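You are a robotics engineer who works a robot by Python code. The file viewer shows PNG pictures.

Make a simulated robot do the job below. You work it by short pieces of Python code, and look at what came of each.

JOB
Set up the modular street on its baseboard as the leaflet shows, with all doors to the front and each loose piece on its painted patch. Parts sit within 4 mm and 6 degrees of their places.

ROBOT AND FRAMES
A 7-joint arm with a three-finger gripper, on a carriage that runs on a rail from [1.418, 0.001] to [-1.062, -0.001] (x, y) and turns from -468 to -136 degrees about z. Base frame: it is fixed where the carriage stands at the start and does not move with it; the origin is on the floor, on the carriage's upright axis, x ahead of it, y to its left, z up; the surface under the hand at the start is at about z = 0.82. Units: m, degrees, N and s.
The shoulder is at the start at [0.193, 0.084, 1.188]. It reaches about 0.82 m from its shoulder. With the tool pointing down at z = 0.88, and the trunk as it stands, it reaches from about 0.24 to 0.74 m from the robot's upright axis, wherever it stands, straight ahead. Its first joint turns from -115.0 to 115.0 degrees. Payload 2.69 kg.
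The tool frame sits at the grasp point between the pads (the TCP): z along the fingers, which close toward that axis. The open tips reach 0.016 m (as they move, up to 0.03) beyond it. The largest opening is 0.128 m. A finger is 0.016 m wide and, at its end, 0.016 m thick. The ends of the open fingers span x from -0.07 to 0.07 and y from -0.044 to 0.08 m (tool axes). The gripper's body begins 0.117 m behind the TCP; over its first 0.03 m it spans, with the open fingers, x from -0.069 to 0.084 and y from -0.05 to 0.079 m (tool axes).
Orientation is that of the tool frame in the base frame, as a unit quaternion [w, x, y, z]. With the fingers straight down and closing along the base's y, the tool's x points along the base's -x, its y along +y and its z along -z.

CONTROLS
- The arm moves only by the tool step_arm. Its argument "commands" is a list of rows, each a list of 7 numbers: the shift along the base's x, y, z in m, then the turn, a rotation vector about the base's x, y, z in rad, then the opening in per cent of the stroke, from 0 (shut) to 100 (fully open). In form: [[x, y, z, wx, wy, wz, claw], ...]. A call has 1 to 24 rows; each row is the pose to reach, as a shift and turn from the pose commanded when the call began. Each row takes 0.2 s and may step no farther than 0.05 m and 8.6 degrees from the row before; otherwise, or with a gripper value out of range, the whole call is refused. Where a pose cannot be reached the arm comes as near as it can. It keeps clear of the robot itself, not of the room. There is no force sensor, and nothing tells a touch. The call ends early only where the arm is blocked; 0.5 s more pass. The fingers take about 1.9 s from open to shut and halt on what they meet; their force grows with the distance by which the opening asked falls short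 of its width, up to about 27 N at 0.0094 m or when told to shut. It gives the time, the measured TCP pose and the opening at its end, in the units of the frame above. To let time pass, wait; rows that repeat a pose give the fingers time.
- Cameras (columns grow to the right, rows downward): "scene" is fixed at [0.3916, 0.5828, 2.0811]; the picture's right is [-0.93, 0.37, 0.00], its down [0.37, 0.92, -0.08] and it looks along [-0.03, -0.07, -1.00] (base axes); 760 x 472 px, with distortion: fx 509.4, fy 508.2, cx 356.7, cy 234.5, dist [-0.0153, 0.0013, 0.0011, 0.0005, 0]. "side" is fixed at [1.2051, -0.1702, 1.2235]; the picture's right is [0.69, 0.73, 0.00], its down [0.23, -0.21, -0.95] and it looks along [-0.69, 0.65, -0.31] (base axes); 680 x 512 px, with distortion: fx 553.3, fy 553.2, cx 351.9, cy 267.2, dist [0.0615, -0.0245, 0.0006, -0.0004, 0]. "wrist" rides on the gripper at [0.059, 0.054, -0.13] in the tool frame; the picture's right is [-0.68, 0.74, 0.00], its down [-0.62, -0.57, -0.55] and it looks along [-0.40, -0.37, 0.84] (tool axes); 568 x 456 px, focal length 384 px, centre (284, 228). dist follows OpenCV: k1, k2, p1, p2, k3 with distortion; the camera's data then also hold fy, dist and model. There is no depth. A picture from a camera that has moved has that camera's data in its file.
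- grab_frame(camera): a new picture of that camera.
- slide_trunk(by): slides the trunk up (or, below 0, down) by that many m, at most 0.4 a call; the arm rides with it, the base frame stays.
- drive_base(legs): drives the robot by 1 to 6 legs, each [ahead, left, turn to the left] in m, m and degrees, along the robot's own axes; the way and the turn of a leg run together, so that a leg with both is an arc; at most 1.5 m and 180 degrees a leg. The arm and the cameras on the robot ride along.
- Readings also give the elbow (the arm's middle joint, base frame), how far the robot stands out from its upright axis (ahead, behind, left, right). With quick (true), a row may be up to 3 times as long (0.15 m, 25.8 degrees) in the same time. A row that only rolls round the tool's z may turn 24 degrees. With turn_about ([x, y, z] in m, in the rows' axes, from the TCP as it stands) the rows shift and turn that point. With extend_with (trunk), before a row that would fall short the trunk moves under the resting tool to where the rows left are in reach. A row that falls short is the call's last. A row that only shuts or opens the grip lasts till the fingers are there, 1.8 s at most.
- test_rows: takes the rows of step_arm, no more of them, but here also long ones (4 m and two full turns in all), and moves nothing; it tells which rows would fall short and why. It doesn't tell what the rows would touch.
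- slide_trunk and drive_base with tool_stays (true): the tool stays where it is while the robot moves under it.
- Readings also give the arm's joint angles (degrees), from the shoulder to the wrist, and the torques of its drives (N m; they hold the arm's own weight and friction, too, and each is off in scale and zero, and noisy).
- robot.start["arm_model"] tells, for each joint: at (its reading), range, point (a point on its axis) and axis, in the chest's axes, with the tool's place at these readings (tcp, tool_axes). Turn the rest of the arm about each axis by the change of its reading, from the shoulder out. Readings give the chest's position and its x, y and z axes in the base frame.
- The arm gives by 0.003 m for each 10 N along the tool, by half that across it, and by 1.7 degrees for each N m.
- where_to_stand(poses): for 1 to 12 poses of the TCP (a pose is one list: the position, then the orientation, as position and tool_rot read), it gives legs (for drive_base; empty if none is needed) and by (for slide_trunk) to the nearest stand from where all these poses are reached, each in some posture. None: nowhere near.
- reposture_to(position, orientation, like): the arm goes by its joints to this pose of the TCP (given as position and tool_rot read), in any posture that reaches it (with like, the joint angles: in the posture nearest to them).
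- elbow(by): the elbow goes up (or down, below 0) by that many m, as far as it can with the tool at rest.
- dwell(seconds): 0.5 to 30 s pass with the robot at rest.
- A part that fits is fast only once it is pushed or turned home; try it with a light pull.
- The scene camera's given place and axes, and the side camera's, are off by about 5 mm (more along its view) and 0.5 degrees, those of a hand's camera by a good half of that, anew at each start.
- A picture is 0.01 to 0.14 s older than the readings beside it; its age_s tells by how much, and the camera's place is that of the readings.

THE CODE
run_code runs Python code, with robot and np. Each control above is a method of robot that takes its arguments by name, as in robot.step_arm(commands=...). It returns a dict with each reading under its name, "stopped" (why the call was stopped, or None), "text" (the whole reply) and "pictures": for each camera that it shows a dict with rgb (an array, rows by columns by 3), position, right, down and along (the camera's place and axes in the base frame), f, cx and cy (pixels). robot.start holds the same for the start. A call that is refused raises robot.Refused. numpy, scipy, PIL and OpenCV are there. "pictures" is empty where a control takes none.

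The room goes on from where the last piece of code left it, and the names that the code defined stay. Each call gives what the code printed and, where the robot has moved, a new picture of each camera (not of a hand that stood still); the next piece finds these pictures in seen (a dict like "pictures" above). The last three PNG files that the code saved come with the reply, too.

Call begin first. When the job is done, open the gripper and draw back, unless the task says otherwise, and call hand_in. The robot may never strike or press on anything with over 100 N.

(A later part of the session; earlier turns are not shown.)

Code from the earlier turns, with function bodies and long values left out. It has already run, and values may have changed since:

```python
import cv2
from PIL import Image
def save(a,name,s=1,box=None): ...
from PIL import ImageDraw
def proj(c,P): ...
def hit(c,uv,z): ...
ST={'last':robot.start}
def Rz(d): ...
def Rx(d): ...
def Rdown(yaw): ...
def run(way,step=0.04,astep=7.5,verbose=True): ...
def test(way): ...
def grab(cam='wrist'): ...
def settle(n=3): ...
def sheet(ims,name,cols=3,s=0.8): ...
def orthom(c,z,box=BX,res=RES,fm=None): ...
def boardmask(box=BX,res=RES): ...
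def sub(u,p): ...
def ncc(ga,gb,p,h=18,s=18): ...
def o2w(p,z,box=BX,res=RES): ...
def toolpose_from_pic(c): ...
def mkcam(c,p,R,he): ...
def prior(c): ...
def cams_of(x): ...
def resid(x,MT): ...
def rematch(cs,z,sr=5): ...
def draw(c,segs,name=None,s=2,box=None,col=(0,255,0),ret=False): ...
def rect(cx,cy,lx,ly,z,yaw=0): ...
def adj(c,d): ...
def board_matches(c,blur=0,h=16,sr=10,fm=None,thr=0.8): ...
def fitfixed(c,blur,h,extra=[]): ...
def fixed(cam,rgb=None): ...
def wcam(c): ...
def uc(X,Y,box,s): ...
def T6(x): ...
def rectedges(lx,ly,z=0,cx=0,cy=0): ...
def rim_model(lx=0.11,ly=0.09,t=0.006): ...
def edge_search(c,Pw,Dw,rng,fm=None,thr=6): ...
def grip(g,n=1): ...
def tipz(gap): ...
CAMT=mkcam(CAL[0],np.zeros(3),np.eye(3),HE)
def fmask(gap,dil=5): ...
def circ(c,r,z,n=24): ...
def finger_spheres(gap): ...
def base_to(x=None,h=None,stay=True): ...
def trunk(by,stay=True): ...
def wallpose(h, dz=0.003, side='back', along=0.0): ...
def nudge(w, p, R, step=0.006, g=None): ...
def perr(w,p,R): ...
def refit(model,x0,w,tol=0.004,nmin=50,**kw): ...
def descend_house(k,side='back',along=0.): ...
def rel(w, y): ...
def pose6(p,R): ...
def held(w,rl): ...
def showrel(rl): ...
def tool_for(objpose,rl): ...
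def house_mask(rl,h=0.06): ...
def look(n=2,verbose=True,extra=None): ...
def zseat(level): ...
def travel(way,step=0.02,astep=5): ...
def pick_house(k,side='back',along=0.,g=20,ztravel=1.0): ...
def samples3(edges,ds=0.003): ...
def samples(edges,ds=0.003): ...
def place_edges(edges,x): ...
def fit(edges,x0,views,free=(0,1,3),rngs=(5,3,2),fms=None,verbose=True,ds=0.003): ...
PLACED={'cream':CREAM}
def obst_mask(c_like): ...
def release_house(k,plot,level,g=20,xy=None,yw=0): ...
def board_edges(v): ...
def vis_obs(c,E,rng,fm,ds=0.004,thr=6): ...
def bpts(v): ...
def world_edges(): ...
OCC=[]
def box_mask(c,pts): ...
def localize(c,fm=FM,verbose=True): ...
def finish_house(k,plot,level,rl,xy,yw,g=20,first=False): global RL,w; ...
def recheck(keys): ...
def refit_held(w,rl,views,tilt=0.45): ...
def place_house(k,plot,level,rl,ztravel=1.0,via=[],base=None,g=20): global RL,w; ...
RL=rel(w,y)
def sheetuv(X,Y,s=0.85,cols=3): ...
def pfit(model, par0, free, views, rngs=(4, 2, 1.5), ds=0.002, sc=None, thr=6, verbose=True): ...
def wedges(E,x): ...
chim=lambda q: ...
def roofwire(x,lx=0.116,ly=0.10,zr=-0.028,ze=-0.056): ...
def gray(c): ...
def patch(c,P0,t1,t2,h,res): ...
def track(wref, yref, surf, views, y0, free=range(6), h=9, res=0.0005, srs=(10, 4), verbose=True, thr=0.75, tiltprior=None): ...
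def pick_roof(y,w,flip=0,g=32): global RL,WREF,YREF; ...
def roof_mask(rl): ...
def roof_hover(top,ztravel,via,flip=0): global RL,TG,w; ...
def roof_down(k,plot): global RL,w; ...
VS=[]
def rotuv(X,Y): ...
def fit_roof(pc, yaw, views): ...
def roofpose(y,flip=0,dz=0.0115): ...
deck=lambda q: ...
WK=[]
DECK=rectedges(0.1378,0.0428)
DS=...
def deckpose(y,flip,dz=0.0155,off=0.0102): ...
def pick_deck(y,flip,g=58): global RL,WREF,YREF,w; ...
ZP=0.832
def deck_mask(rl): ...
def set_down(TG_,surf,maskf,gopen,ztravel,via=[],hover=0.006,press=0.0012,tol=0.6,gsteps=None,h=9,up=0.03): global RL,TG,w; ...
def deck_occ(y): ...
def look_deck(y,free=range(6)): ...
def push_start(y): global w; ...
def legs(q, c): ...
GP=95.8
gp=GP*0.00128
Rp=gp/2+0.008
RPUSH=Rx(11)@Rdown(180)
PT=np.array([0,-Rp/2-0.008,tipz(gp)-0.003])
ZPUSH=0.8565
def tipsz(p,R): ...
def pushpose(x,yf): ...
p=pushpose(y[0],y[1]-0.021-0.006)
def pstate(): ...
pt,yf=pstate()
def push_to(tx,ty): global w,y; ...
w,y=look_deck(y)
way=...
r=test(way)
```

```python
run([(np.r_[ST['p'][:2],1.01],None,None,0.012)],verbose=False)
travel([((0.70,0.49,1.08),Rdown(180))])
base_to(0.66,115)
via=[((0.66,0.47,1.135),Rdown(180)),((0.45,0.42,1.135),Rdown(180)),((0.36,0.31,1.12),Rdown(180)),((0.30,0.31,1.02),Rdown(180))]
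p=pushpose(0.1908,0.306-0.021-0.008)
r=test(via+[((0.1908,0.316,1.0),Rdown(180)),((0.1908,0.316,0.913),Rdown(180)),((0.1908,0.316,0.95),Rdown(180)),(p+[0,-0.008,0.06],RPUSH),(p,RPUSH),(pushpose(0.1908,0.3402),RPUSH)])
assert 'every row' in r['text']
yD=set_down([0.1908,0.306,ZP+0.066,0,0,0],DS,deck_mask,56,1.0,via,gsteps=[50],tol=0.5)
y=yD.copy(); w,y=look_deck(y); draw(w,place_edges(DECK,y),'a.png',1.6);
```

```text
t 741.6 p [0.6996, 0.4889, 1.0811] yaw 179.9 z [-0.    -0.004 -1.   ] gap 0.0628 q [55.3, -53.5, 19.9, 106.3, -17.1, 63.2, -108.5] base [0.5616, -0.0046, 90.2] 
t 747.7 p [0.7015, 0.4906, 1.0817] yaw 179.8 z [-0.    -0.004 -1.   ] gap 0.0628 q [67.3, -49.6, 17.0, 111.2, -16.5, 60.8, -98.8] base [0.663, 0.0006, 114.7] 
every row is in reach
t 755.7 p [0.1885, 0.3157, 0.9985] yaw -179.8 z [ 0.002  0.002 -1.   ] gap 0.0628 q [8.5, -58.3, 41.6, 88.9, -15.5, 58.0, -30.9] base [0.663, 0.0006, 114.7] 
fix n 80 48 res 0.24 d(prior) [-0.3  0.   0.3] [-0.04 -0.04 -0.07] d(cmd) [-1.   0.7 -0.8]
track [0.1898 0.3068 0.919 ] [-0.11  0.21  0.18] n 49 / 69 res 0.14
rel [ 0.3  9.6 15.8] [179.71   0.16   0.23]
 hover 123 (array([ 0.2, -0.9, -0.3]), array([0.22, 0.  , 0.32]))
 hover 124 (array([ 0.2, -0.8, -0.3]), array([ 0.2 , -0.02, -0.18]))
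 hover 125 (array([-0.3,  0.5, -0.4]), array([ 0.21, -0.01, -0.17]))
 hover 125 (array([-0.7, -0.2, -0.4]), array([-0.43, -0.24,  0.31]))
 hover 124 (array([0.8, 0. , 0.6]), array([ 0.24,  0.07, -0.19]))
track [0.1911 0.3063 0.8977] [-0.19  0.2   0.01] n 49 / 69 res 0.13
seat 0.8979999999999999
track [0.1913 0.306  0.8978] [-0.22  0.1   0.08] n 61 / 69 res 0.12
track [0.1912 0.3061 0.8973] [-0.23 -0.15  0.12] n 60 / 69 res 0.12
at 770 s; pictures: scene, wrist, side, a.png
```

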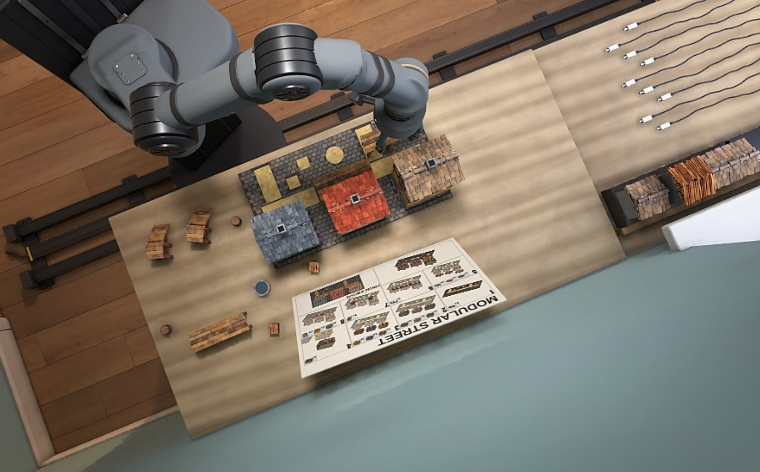

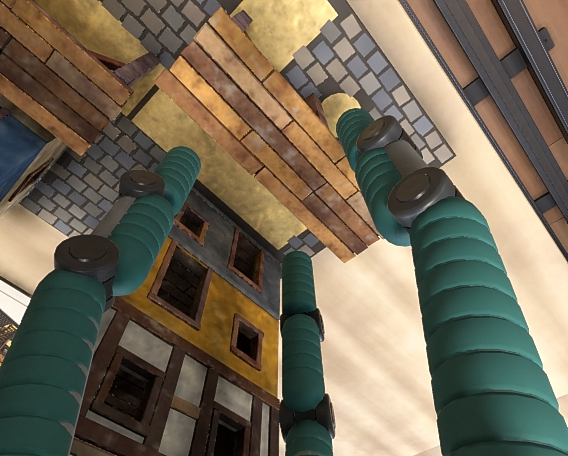

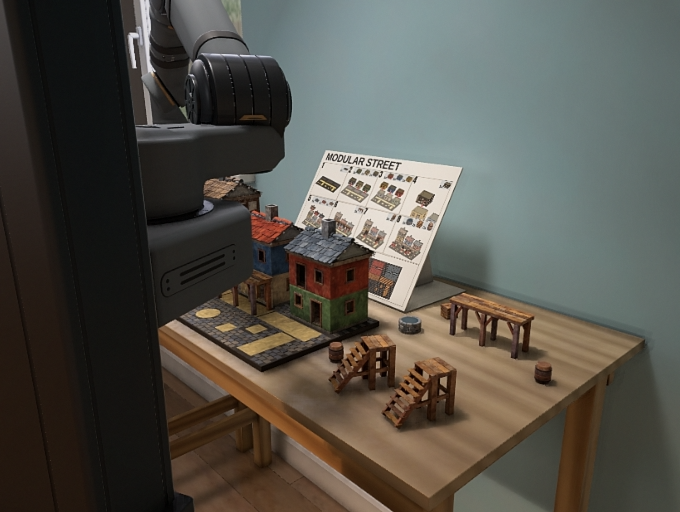

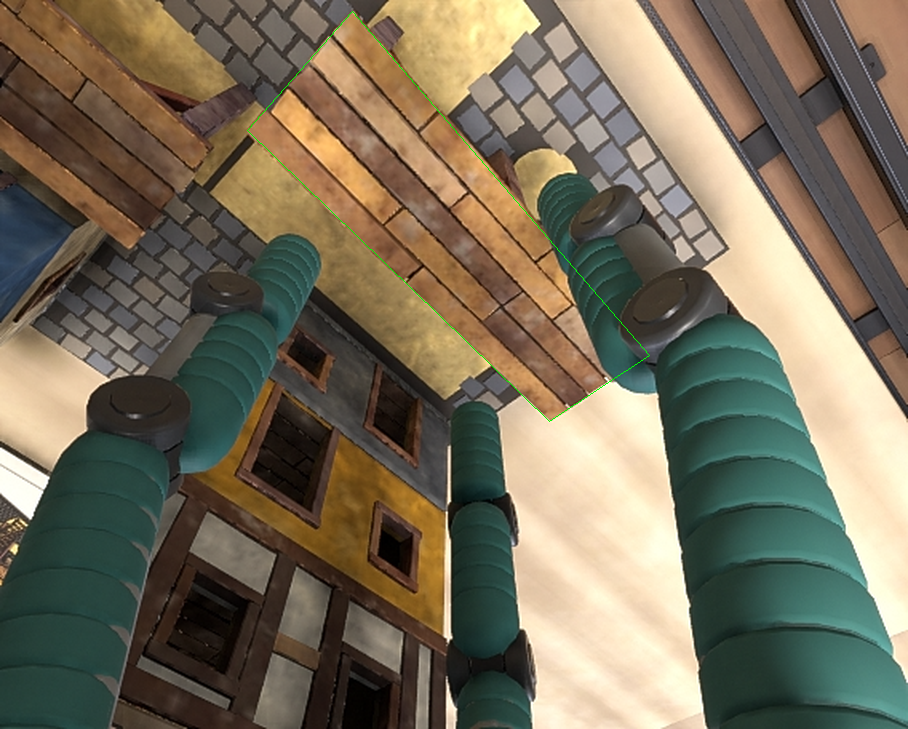

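```python
def slide_deck(name,tx,ty=0.3612):
    global w,y
    p=pushpose(y[0],y[1]-0.021-0.008)
    run([(np.r_[ST['p'][:2],0.95],None,None,0.008),(np.r_[p[0],p[1]-0.005,0.95],Rdown(180),None,0.012)],verbose=False)
    run([(p+[0,-0.008,0.05],RPUSH,None,0.01)],astep=3); grip(GP,1)
    w,y=look_deck(y); nudge(w,p+[0,-0.003,0.015],RPUSH,0.006)
    w,y=look_deck(y); p=pushpose(y[0],y[1]-0.021-0.006); nudge(w,p,RPUSH,0.004)
    w,y=look_deck(y); pt,yf=pstate()
    run([(ST['p']+[y[0]-pt[0],yf-pt[1]+0.003,0],None,None,0.002)],verbose=False)
    y[1]+=0.004
    w,y=look_deck(y); pstate()
    push_to(tx,ty)
    run([(ST['p']+[0,-0.012,0.002],None,None,0.002),(ST['p']+[0,-0.02,0.07],None,None,0.008)])
    w,y=look_deck(y); PLACED[name]=y.copy(); OCC.append(deck_occ(y))
    draw(w,place_edges(DECK,y)+place_edges(DECK,PLACED['walk_mid']),'a.png',1.6)
slide_deck('walk_left',0.1904)
```

```text
t 773.4 p [0.1909, 0.2235, 0.913] yaw 179.8 z [ 0.002  0.193 -0.981] gap 0.0721 q [7.0, -77.0, 50.4, 97.3, -30.0, 40.6, 11.0] base [0.663, 0.0006, 114.7] 
track [0.1914 0.3062 0.8979] [-0.3  -0.16 -0.08] n 49 / 69 res 0.11
track [0.1915 0.3062 0.898 ] [-0.31 -0.24 -0.04] n 52 / 69 res 0.13
track [0.1915 0.306  0.8981] [-0.29 -0.26 -0.05] n 45 / 69 res 0.12
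point [0.1909 0.2788 0.8565] slack 6.0 dx -0.5
track [0.1913 0.3101 0.898 ] [-0.15 -0.16 -0.01] n 50 / 69 res 0.10
point [0.1923 0.2884 0.8566] slack 0.7 dx 1.0
track [0.1911 0.3181 0.898 ] [-0.09 -0.15  0.02] n 48 / 69 res 0.11
point [0.1911 0.2964 0.857 ] slack 0.6 dx 0.0
track [0.1911 0.3276 0.898 ] [-0.08 -0.2   0.01] n 48 / 69 res 0.15
point [0.1903 0.306  0.8559] slack 0.5 dx -0.8
track [0.1908 0.3369 0.898 ] [-0.14 -0.24 -0.01] n 49 / 69 res 0.12
point [0.1901 0.3152 0.8564] slack 0.5 dx -0.7
track [0.1907 0.3458 0.8979] [-0.11 -0.14 -0.01] n 47 / 69 res 0.10
point [0.1894 0.324  0.8557] slack 0.7 dx -1.4
track [0.1908 0.3548 0.898 ] [-0.06 -0.22  0.04] n 50 / 69 res 0.13
point [0.1893 0.3331 0.8568] slack 0.6 dx -1.5
track [0.1906 0.3591 0.898 ] [-0.08 -0.18  0.03] n 50 / 69 res 0.11
point [0.1892 0.3374 0.857 ] slack 0.5 dx -1.4
track [0.1905 0.3607 0.898 ] [ 0.15 -0.3   0.04] n 47 / 69 res 0.12
point [0.1878 0.339  0.857 ] slack 0.5 dx -2.7
t 797.8 p [0.1889, 0.2737, 0.9341] yaw -179.3 z [-0.003  0.187 -0.982] gap 0.1229 q [7.3, -69.9, 47.3, 97.4, -29.3, 42.0, 1.0] base [0.663, 0.0006, 114.7] 
track [0.1906 0.3608 0.8978] [ 0.12 -0.26  0.02] n 48 / 69 res 0.08
at 798 s; pictures: scene, wrist, side, a.png
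```

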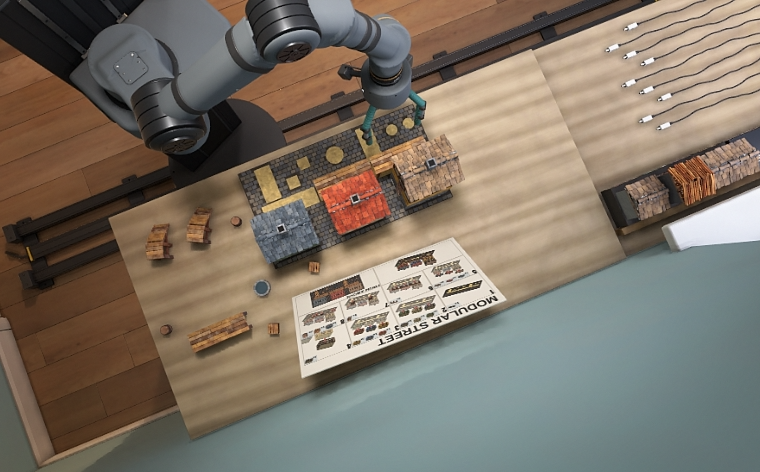

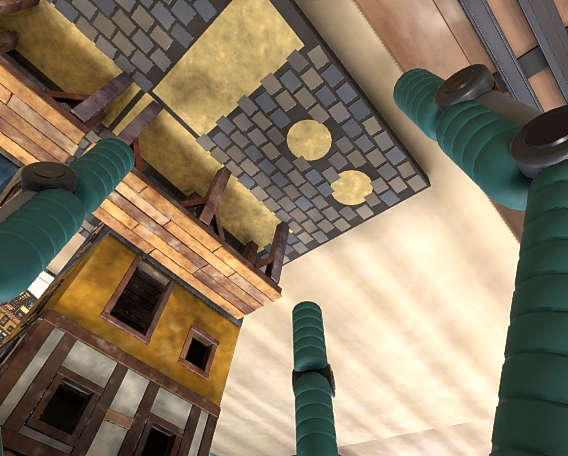

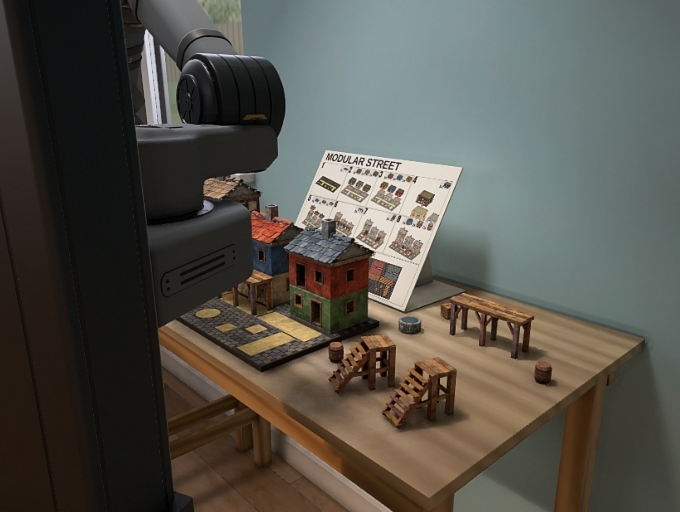

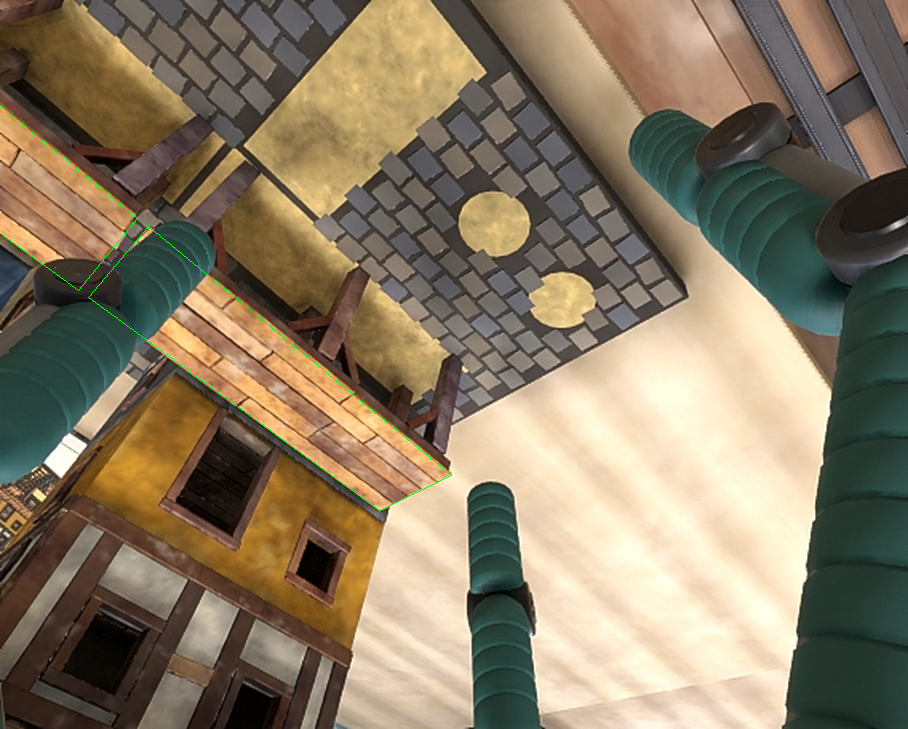

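```python
way=[((0.19,0.28,1.0),Rdown(180)),((0.33,0.30,1.08),Rdown(180)),((0.45,0.40,1.11),Rdown(180)),((0.66,0.48,1.10),Rdown(180)),((0.735,0.57,1.02),Rdown(180))]
r=test(way); assert 'every row' in r['text']
travel(way[:1],step=0.012,astep=3); grip(58,1); travel(way[1:])
base_to(0.90,100)
pick_deck(WK[2],180)
```

```text
every row is in reach
t 799.9 p [0.189, 0.2801, 0.9999] yaw -179.9 z [-0.002  0.002 -1.   ] gap 0.1229 q [6.6, -60.9, 38.8, 93.8, -14.8, 55.2, -25.5] base [0.663, 0.0006, 114.7] 
t 809.3 p [0.7344, 0.5702, 1.0177] yaw -179.8 z [ 0.    -0.004 -1.   ] gap 0.0743 q [62.4, -36.9, 35.2, 96.6, -15.1, 56.6, -105.8] base [0.6631, 0.0006, 114.7] 
t 817.0 p [0.7344, 0.5687, 1.019] yaw 179.9 z [ 0.004  0.004 -1.   ] gap 0.0743 q [30.5, -49.9, 39.7, 87.3, -17.1, 62.0, -76.5] base [0.8973, 0.0006, 100.6] 
t 817.9 p [0.7368, 0.5942, 0.9904] yaw -179.4 z [ 0.004  0.002 -1.   ] gap 0.0743 q [29.1, -46.4, 45.8, 82.5, -16.5, 60.5, -78.7] base [0.8973, 0.0006, 100.6] 
fit [0.7355 0.5833 0.886 ] [0.2 0.  0. ] n [85] res 0.49
fit [0.7362 0.5842 0.886 ] [-0.14  0.    0.  ] n [79] res 0.53
err (array([-1.1, -1. ,  0.1]), array([-0.24,  0.02,  0.52]))
fit [0.7357 0.5837 0.886 ] [0.39 0.   0.  ] n [68] res 0.32
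err (array([-0.2, -0. ,  0.4]), array([ 0.02,  0.38, -0.48]))
fit [0.7359 0.5824 0.886 ] [0.19 0.   0.  ] n [71] res 0.53
err (array([-0.1, -0.1,  0.1]), array([ 0.11, -0.23, -0.13]))
gap 0.0627
track [0.7362 0.5826 0.886 ] [ 0.1   0.01 -0.08] n 51 / 71 res 0.10
rel [ 0.  10.1 15.8] [179.64  -0.14   0.12]
track [0.736  0.5836 0.9007] [ 0.1  -0.24 -0.05] n 51 / 71 res 0.10
rel [ 0.1 10.1 15.8] [179.65  -0.37   0.13]
gap 0.0627
at 829 s; pictures: scene, wrist, side, a.png
```

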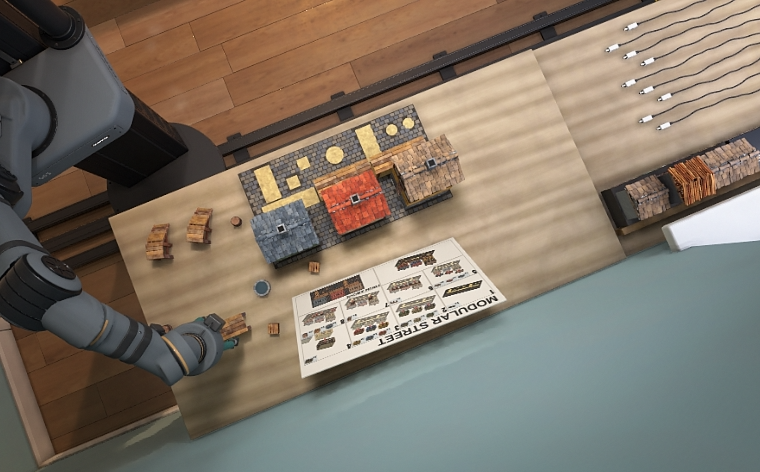

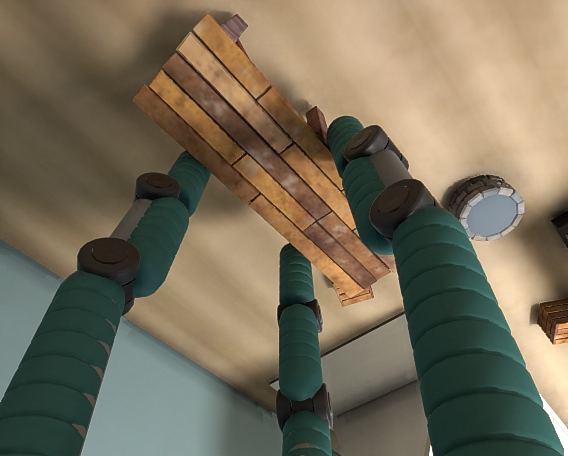

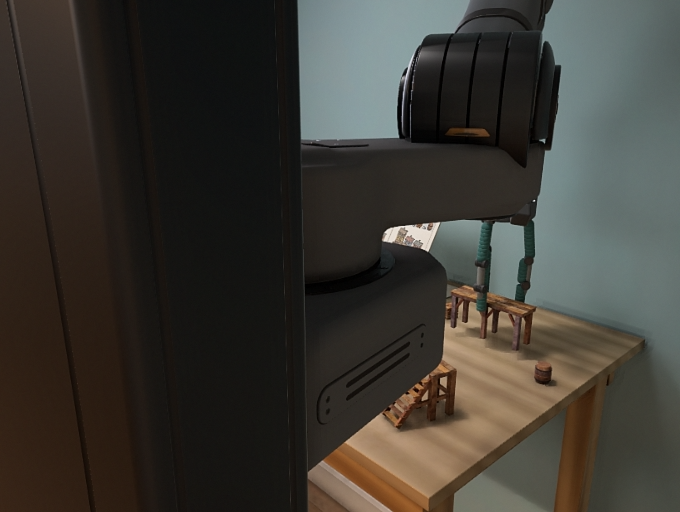

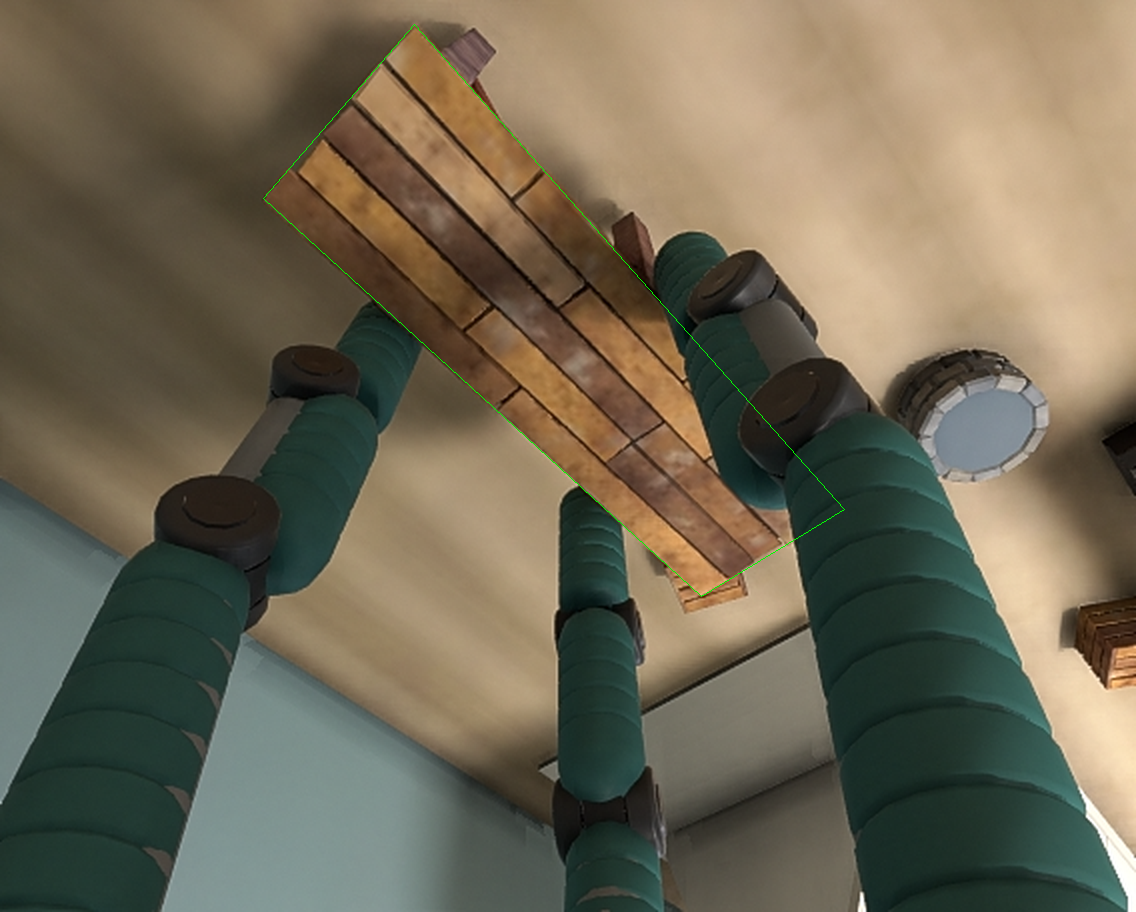

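```python
run([(np.r_[ST['p'][:2],1.02],None,None,0.012)],verbose=False)
via=[((0.70,0.42,1.02),Rdown(180)),((0.64,0.33,1.02),Rdown(180))]
p=pushpose(0.4746,0.315-0.021-0.008)
r=test(via+[((0.4746,0.325,1.0),Rdown(180)),((0.4746,0.325,0.913),Rdown(180)),((0.4746,0.325,0.95),Rdown(180)),(p+[0,-0.008,0.06],RPUSH),(p,RPUSH),(pushpose(0.4746,0.3402),RPUSH)])
assert 'every row' in r['text']
yD=set_down([0.4746,0.315,ZP+0.066,0,0,0],DS,deck_mask,56,1.0,via,gsteps=[50],tol=0.6)
y=yD.copy(); w,y=look_deck(y)
assert abs(y[0]-0.4746)<0.0016
slide_deck('walk_right',0.4746)
```

```text
every row is in reach
t 836.7 p [0.4745, 0.3256, 0.9999] yaw -179.5 z [-0.     0.004 -1.   ] gap 0.0627 q [3.4, -67.3, 40.2, 91.6, -15.1, 56.1, -30.8] base [0.8973, 0.0006, 100.6] 
fix n 141 107 res 0.14 d(prior) [-1.4 -0.1  0.2] [-0.05  0.06 -0.03] d(cmd) [-0.4  0.8 -0.9]
track [0.4741 0.3158 0.9189] [0.22 0.09 0.48] n 50 / 71 res 0.17
rel [ 0. 10. 16.] [179.76  -0.07   0.42]
 hover 230 (array([-0. , -0.1,  0.3]), array([ 0.34, -0.2 ,  0.23]))
track [0.4747 0.3149 0.8985] [ 0.19  0.07 -0.08] n 49 / 71 res 0.13
seat 0.8979999999999999
track [0.4751 0.3148 0.8984] [ 0.25 -0.07  0.16] n 50 / 71 res 0.16
track [0.4752 0.3145 0.8983] [0.37 0.02 0.26] n 56 / 71 res 0.14
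track [0.4753 0.3145 0.8984] [0.3  0.37 0.2 ] n 66 / 71 res 0.12
t 851.1 p [0.4761, 0.2332, 0.9111] yaw 180.0 z [-0.002  0.189 -0.982] gap 0.0717 q [0.9, -85.3, 48.7, 100.5, -30.0, 38.7, 12.0] base [0.8973, 0.0006, 100.6] 
track [0.4754 0.3143 0.8985] [ 0.46 -0.04  0.16] n 53 / 71 res 0.09
track [0.4754 0.3142 0.8986] [ 0.45 -0.12  0.08] n 52 / 71 res 0.11
track [0.4754 0.3142 0.8985] [ 0.28 -0.16 -0.  ] n 48 / 71 res 0.14
point [0.4758 0.2866 0.8571] slack 6.5 dx 0.4
track [0.4753 0.3181 0.8985] [-0.29 -0.18  0.08] n 50 / 71 res 0.13
point [0.4753 0.2972 0.8573] slack -0.3 dx 0.1
track [0.4752 0.3269 0.8983] [ 0.24 -0.16  0.11] n 51 / 71 res 0.15
point [0.4746 0.3058 0.8566] slack -0.0 dx -0.5
track [0.4751 0.336  0.8984] [ 0.3  -0.18  0.14] n 49 / 71 res 0.15
point [0.4746 0.3151 0.857 ] slack -0.2 dx -0.5
track [0.4751 0.3439 0.8984] [-0.22 -0.13  0.14] n 49 / 71 res 0.12
point [0.4745 0.323  0.8562] slack -0.2 dx -0.6
track [0.4748 0.3535 0.8984] [-0.34 -0.15  0.1 ] n 49 / 71 res 0.10
point [0.4731 0.3326 0.8565] slack -0.2 dx -1.7
track [0.4749 0.3604 0.8983] [ 0.3  -0.18  0.21] n 49 / 71 res 0.11
point [0.4738 0.3394 0.8562] slack -0.1 dx -1.1
t 873.1 p [0.4747, 0.2743, 0.9313] yaw -179.7 z [-0.001  0.197 -0.98 ] gap 0.1225 q [0.9, -79.6, 45.7, 100.8, -30.5, 40.6, 5.0] base [0.8973, 0.0006, 100.6] 
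track [0.4749 0.3602 0.8985] [ 0.17 -0.05  0.15] n 52 / 71 res 0.10
at 874 s; pictures: scene, wrist, side, a.png
```

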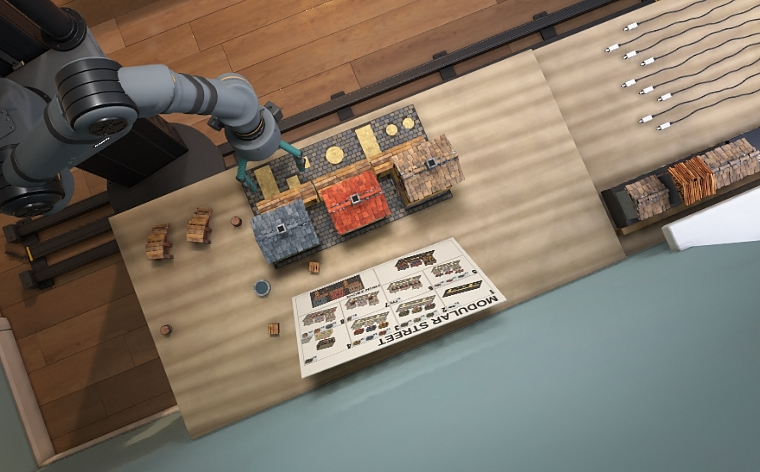

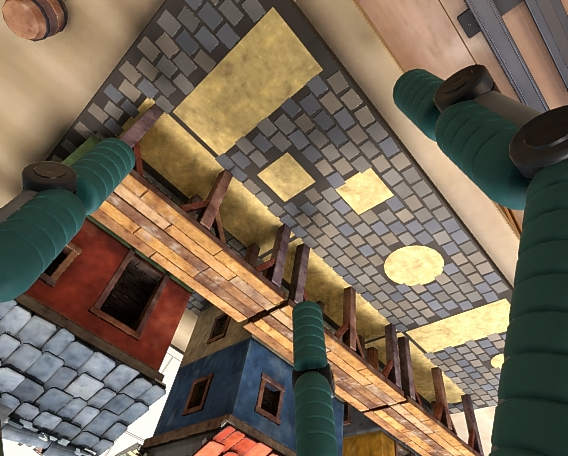

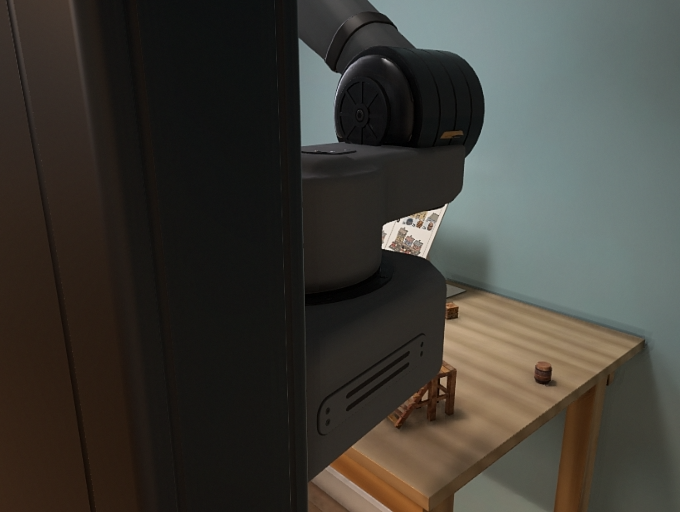

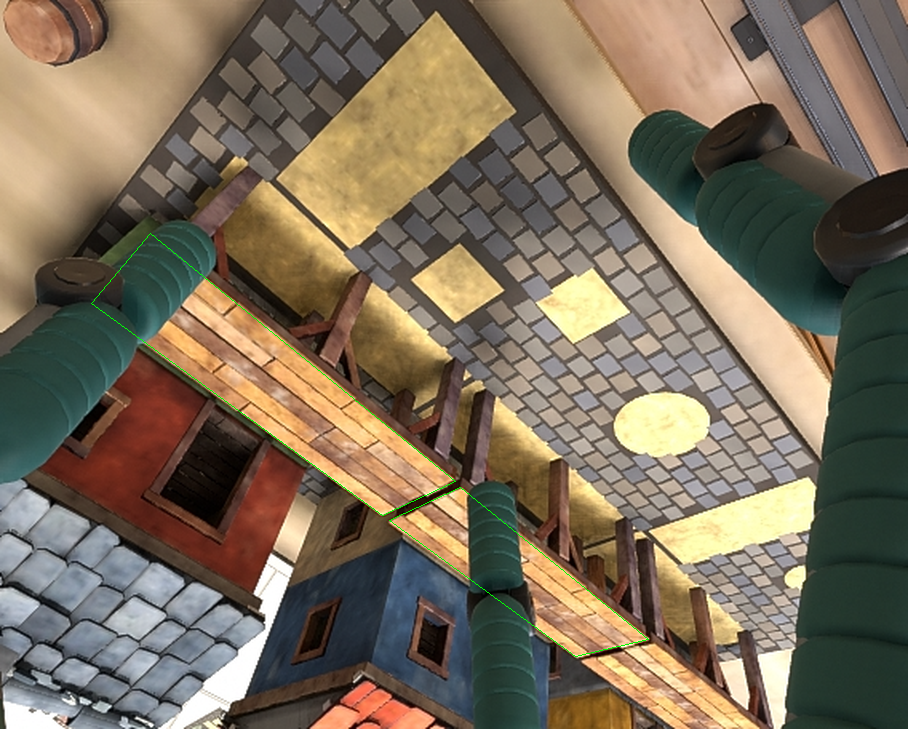

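```python
way=[((0.475,0.28,1.0),Rdown(180)),((0.60,0.33,1.02),Rdown(180)),((0.68,0.40,1.02),Rdown(170))]
r=test(way); assert 'every row' in r['text']
travel(way[:1],step=0.012,astep=3); travel(way[1:]); grip(100,1)
base_to(0.42,85)
VT=[]
for p,yaw in [((0.72,0.33,0.95),175),((0.73,0.31,0.95),132.7),((0.70,0.33,0.95),88),((0.69,0.34,0.95),30),((0.78,0.36,0.95),-20)]:
    travel([(p,Rdown(yaw),100)]); VT.append(look(verbose=False))
sheet([np.rot90(v['rgb'],2) for v in VT],'a.png',3,0.85)
```

```text
every row is in reach
t 875.3 p [0.4749, 0.2797, 1.0002] yaw -179.7 z [ 0.002 -0.004 -1.   ] gap 0.1225 q [-0.3, -69.1, 36.2, 97.8, -13.9, 53.7, -24.7] base [0.8973, 0.0006, 100.6] 
t 878.4 p [0.6822, 0.4005, 1.0201] yaw 170.1 z [-0.005 -0.006 -1.   ] gap 0.1225 q [25.8, -67.5, 21.7, 119.6, -11.0, 44.8, -39.9] base [0.8973, 0.0006, 100.6] 
t 891.5 p [0.6794, 0.4002, 1.0198] yaw 170.0 z [ 0.004 -0.002 -1.   ] gap 0.1277 q [65.4, -51.1, 20.7, 121.1, -11.9, 44.4, -110.6] base [0.4216, 0.0004, 85.1] 
t 893.1 p [0.7216, 0.331, 0.9501] yaw 175.1 z [-0.002  0.006 -1.   ] gap 0.1277 q [76.4, -52.5, 29.2, 131.8, -5.2, 21.7, -119.7] base [0.4216, 0.0004, 85.1] 
t 895.7 p [0.729, 0.3114, 0.9507] yaw 132.2 z [ 0.001  0.002 -1.   ] gap 0.1277 q [74.8, -46.7, 27.7, 135.6, -4.4, 19.0, -80.7] base [0.4216, 0.0004, 85.1] 
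t 898.6 p [0.7014, 0.3298, 0.9504] yaw 87.9 z [ 0.006 -0.    -1.   ] gap 0.1277 q [65.6, -41.4, 26.3, 139.5, -5.1, 16.4, -30.3] base [0.4216, 0.0004, 85.1] 
t 901.8 p [0.6905, 0.341, 0.9495] yaw 29.9 z [ 0.003  0.003 -1.   ] gap 0.1277 q [60.1, -36.4, 25.6, 141.0, -4.6, 15.3, 28.2] base [0.4216, 0.0004, 85.1] 
t 904.8 p [0.7806, 0.3595, 0.9508] yaw -19.9 z [-0.    -0.002 -1.   ] gap 0.1277 q [57.5, -19.8, 32.3, 123.4, -7.2, 28.3, 60.0] base [0.4216, 0.0004, 85.1]
at 905 s; pictures: scene, wrist, side, a.png
```

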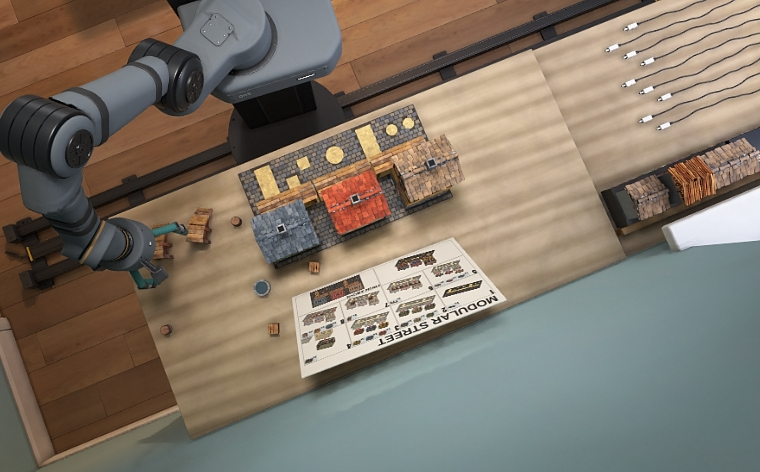

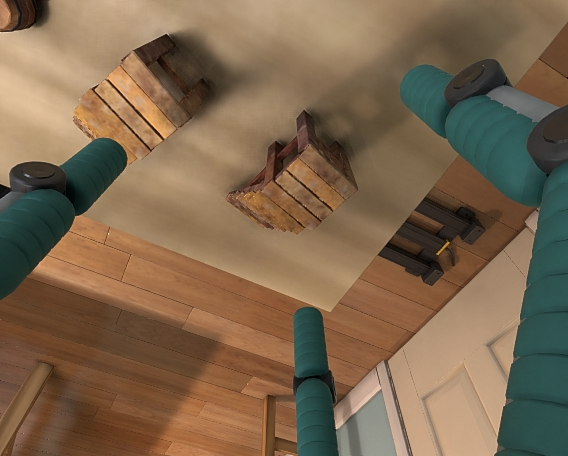

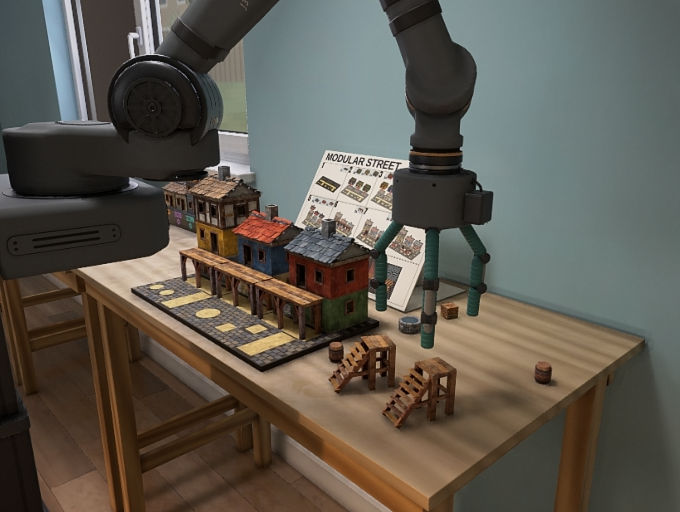

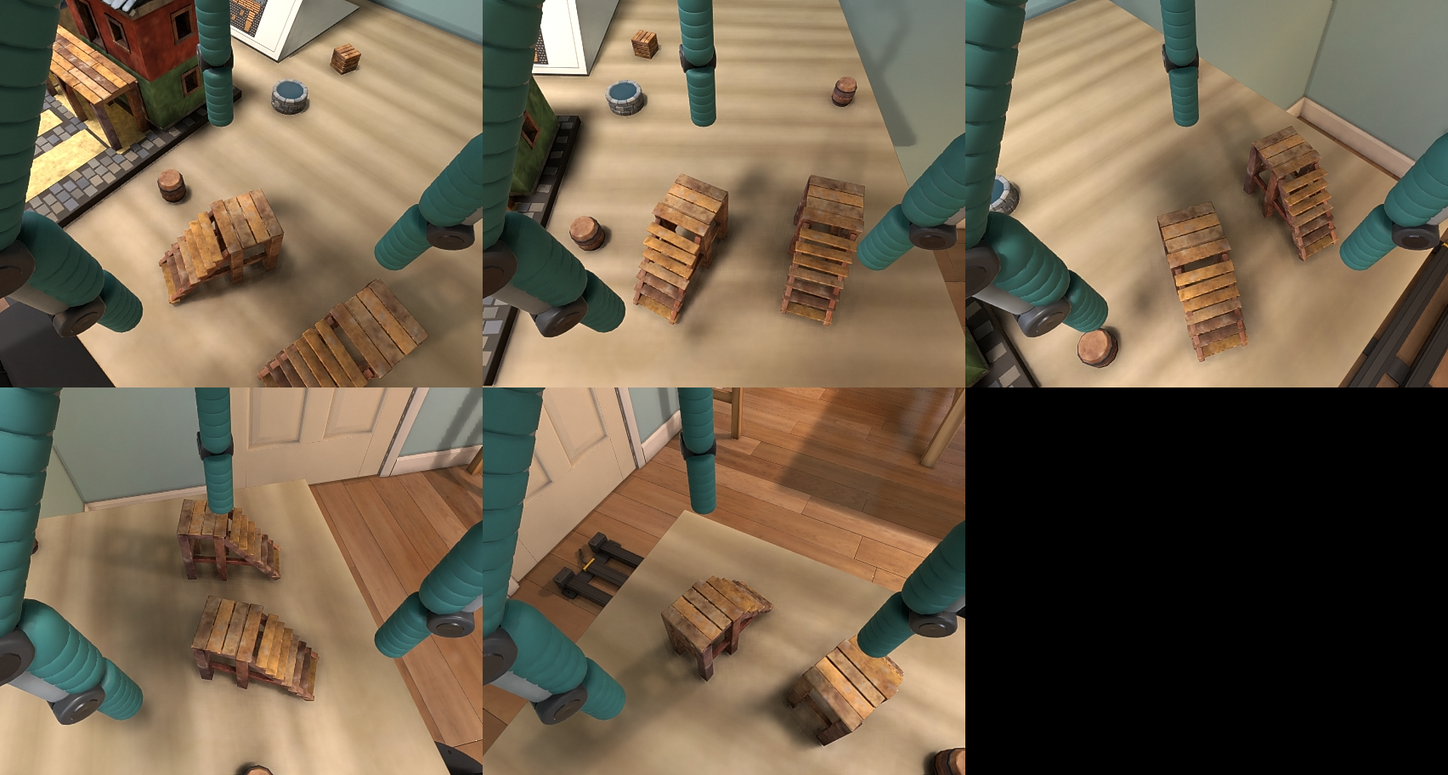

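```python
def rotuvT(X,Y):
    i,uv=sheetuv(X,Y); return VT[i],(567-uv[0],455-uv[1])
SA=[]
for cs_ in [[(681,174),(728,193),(713,228),(661,203)],[(811,176),(865,186),(862,225),(805,215)]]:
    pts=np.array([hit(*rotuvT(*a),0.886) for a in cs_]); c_=pts.mean(0); d=pts[1]-pts[0]+pts[2]-pts[3]
    print(np.round(pts,4))
    q=pfit(deck,[*c_,np.degrees(np.arctan2(d[1],d[0])),0.038,0.036],range(6),VT+[VS[11]],rngs=(5,3,2,1.5),sc=[.001,.001,.001,1,.001,.001]); SA.append(q)
def elev(v,q,xoff,y0=-0.08,y1=0.03,res=0.00016):
    p,R=T6(q[:4]); Y,Z=np.meshgrid(np.arange(y0,y1,res),np.arange(0.008,-0.074,-res))
    u=proj(v,np.stack([xoff+0*Y,Y,Z],-1)@R.T+p).astype(np.float32); im=cv2.remap(np.ascontiguousarray(v['rgb']),u[...,0],u[...,1],cv2.INTER_CUBIC)
    I=Image.fromarray((255*(im/255.)**0.75).astype(np.uint8)); D=ImageDraw.Draw(I,'RGBA')
    for g in np.arange(-0.08,0.03,0.01): D.line([((g-y0)/res,0),((g-y0)/res,I.height)],fill=(0,255,255,90)); D.text(((g-y0)/res+2,2),'%.0f'%(g*1e3),fill=(0,0,0,255))
    for g in (0,-0.02,-0.04,-0.066): D.line([(0,(0.008-g)/res),(I.width,(0.008-g)/res)],fill=(0,255,255,90))
    return np.array(I)
sd=fixed('side')
sheet([elev(VT[0],SA[0],0.019),elev(VT[3],SA[1],-0.019),elev(sd,SA[0],0.019),elev(sd,SA[1],0.019)],'a.png',2,1)
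sg=[np.array(e) for q in SA for e in deck(q)]
save(np.rot90(draw(VT[1],sg,None,3.5,(100,60,400,270)),2),'b.png')
```

```text
[[0.6943 0.3745 0.886 ]
 [0.7295 0.3575 0.886 ]
 [0.7192 0.3293 0.886 ]
 [0.682  0.349  0.886 ]]
pfit [  0.7053   0.3533   0.8857 -26.7781   0.0395   0.0297] n [43, 55, 60, 58, 52, 51] res 0.33
[[0.7917 0.3729 0.886 ]
 [0.83   0.3639 0.886 ]
 [0.8203 0.3317 0.886 ]
 [0.7826 0.3394 0.886 ]]
pfit [  0.8054   0.35     0.8857 -15.1631   0.0394   0.0395] n [34, 52, 46, 51, 61, 65] res 0.33
at 905 s; pictures: a.png, b.png
```

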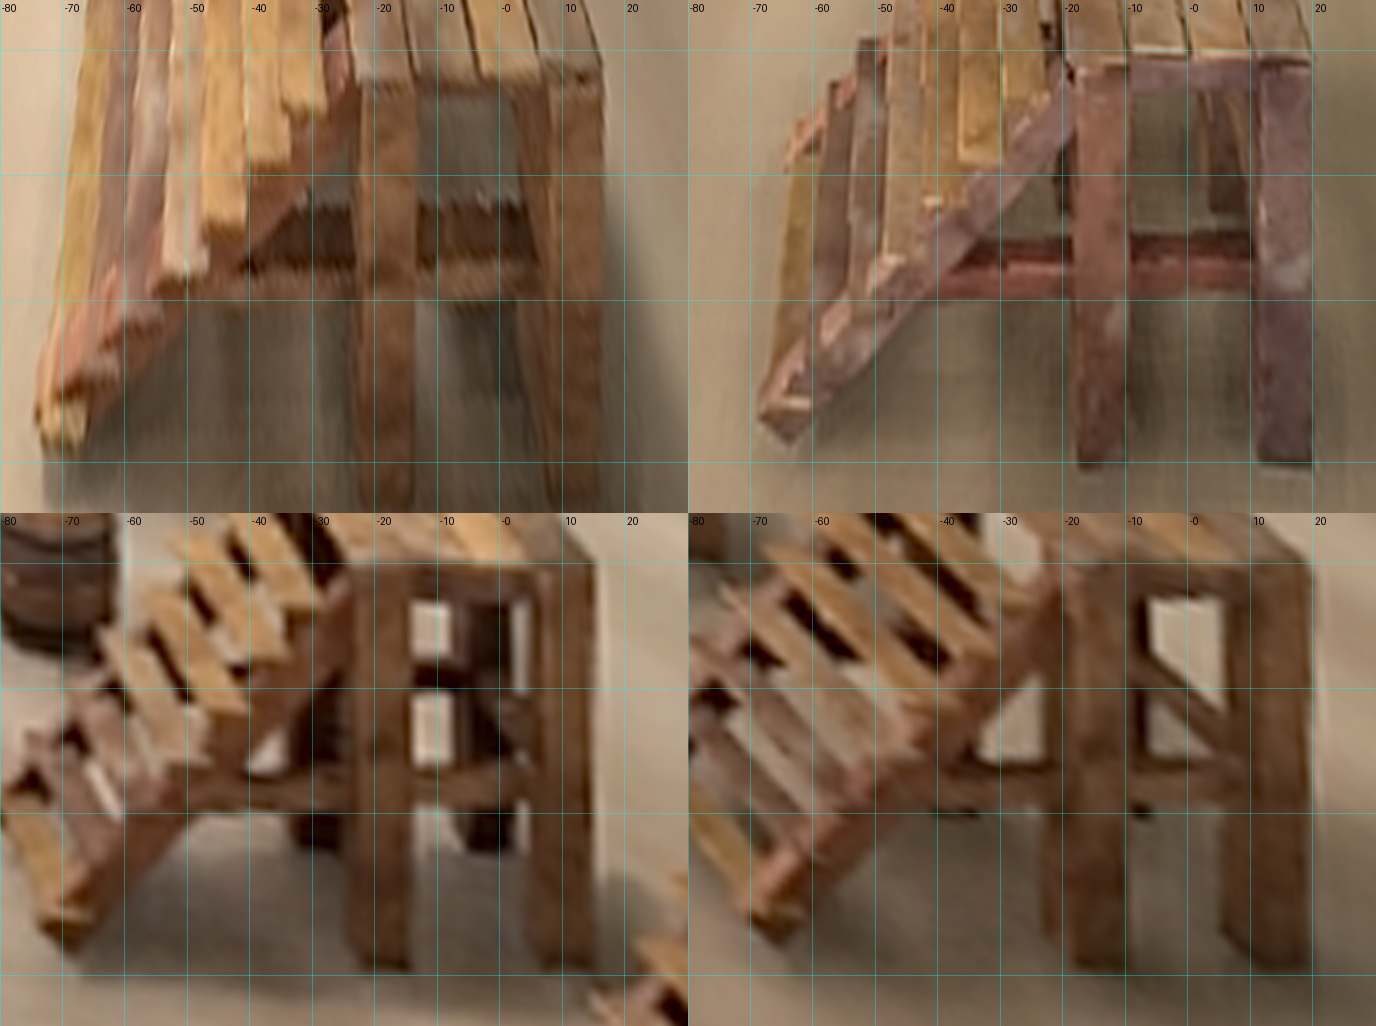

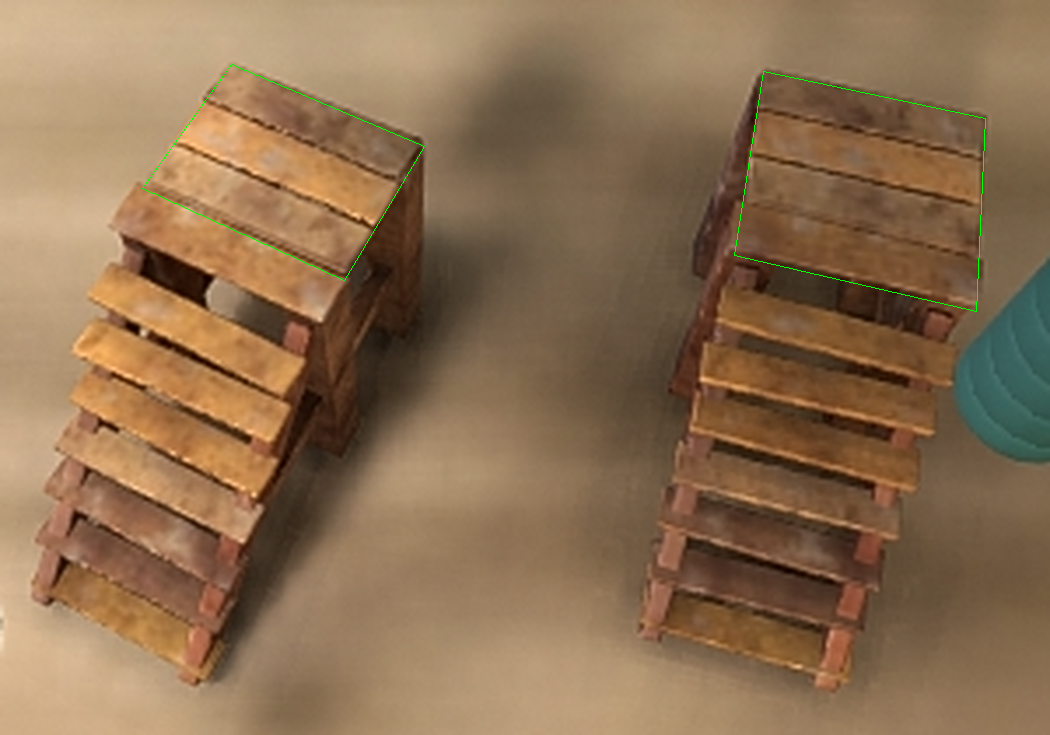

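```python
LAND=rectedges(0.0395,0.0395)+[((-0.019,yy,0),(0.019,yy,0)) for yy in ()]
q=SA[0].copy(); q[:2]+=(Rz(q[3])@[0,-0.0049,0])[:2]; q[5]=0.0395
SA[0]=pfit(deck,q,range(4),VT+[VS[11]],rngs=(3,2,1.5),sc=[.001,.001,.001,1,.001,.001])
ex,ey=np.array([1.,0,0]),np.array([0,1.,0])
SS=[(np.array([xx,yy,0.]),ex,ey) for xx in np.arange(-0.016,0.0161,0.004) for yy in np.arange(-0.016,0.0161,0.004)]
SS+=[(np.array([xx,-0.0265-0.0063*(k-1),-0.00825*k]),ex,ey) for k in range(1,8) for xx in np.arange(-0.016,0.0161,0.004)]
def stairpose(y,dz=0.0075):
    return np.array(y[:3])+Rz(y[3])@[0,-0.0302,dz],Rdown(y[3]+180)
def stair_mask(rl):
    return box_mask(CAMT,np.r_[rect(0,0,0.044,0.044,0.001),rect(0,-0.024,0.044,0.092,-0.066),rect(0,-0.024,0.044,0.092,-0.056)]@rl[1].T+rl[0])
def pick_stair(y,g=47):
    global RL,WREF,YREF,w
    y=np.r_[y[:4],0,0]; y[2]=0.886; yaw0=y[3]
    p,R=stairpose(y)
    travel([(np.r_[p[:2],0.98],R,g)]); run([(p+[0,0,0.065],R,g,0.01)],verbose=False)
    w=look(verbose=False); y=refit(LAND,y,w,nmin=15,free=(0,1))
    for dz in (0.034,0.012,0.0):
        p,R=stairpose(y); nudge(w,p+[0,0,dz],R,0.006)
        w=look(verbose=False); y=refit(LAND,y,w,nmin=12,free=(0,1)); p,R=stairpose(y); print('err',perr(w,p+[0,0,dz],R))
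    fit(LAND,y,[w],ds=0.0015)
    WREF,YREF=w,y
    grip(40,1); grip(35,1); r=grip(28,2); print('gap',r['finger_gap'])
    w=look(verbose=False); y1=track(WREF,YREF,SS,[w],YREF,h=7); RL=rel(w,y1); showrel(RL)
    run([(ST['p']+[0,0,0.015],None,None,0.003)],verbose=False)
    w=look(verbose=False); y1=track(WREF,YREF,SS,[w],held(w,RL),h=7); RL=rel(w,y1); showrel(RL); print('gap',w['gap'])
    draw(w,place_edges(LAND,y1),'a.png',2)
travel([((0.76,0.37,0.99),Rdown(0),47),((0.72,0.37,0.99),Rdown(100))])
pick_stair(SA[0])
```

```text
pfit [  0.7033   0.3493   0.8863 -25.7521   0.0395   0.0395] n [47, 67, 56, 63, 39, 49] res 0.25
t 911.0 p [0.7215, 0.3712, 0.9899] yaw 100.1 z [ 0.003  0.    -1.   ] gap 0.0595 q [64.4, -40.0, 23.5, 126.6, -9.1, 34.6, -48.3] base [0.4216, 0.0004, 85.1] 
t 913.7 p [0.6904, 0.3242, 0.98] yaw 154.5 z [ 0.001  0.006 -1.   ] gap 0.0595 q [71.6, -51.1, 19.9, 138.3, -6.1, 24.9, -96.3] base [0.4216, 0.0004, 85.1] 
fit [0.7033 0.349  0.886 ] [-25.75   0.     0.  ] n [38] res 0.26
fit [0.7034 0.3489 0.886 ] [-25.75   0.     0.  ] n [33] res 0.31
err (array([-0.4, -0.3,  0.2]), array([-0.21,  0.07, -0.12]))
fit [0.7029 0.3492 0.886 ] [-25.75   0.     0.  ] n [35] res 0.27
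err (array([0.1, 0.5, 0.3]), array([-0.13,  0.02, -0.02]))
fit [0.7037 0.3484 0.886 ] [-25.75   0.     0.  ] n [33] res 0.18
err (array([-0. ,  0. ,  0.2]), array([ 0.2 , -0.01, -0.24]))
fit [0.7037 0.3484 0.886 ] [-25.79   0.     0.  ] n [66] res 0.33
gap 0.0482
track [0.7037 0.3486 0.8855] [-25.01  -0.12  -0.  ] n 60 / 105 res 0.23
rel [  0.5 -29.7   8.2] [-179.28   -0.33   -0.09]
track [0.7036 0.3481 0.8995] [-25.12   0.08   0.14] n 53 / 105 res 0.28
rel [  0.6 -29.5   8. ] [-179.37   -0.16    0.08]
gap 0.0479
at 931 s; pictures: scene, wrist, side, a.png
```

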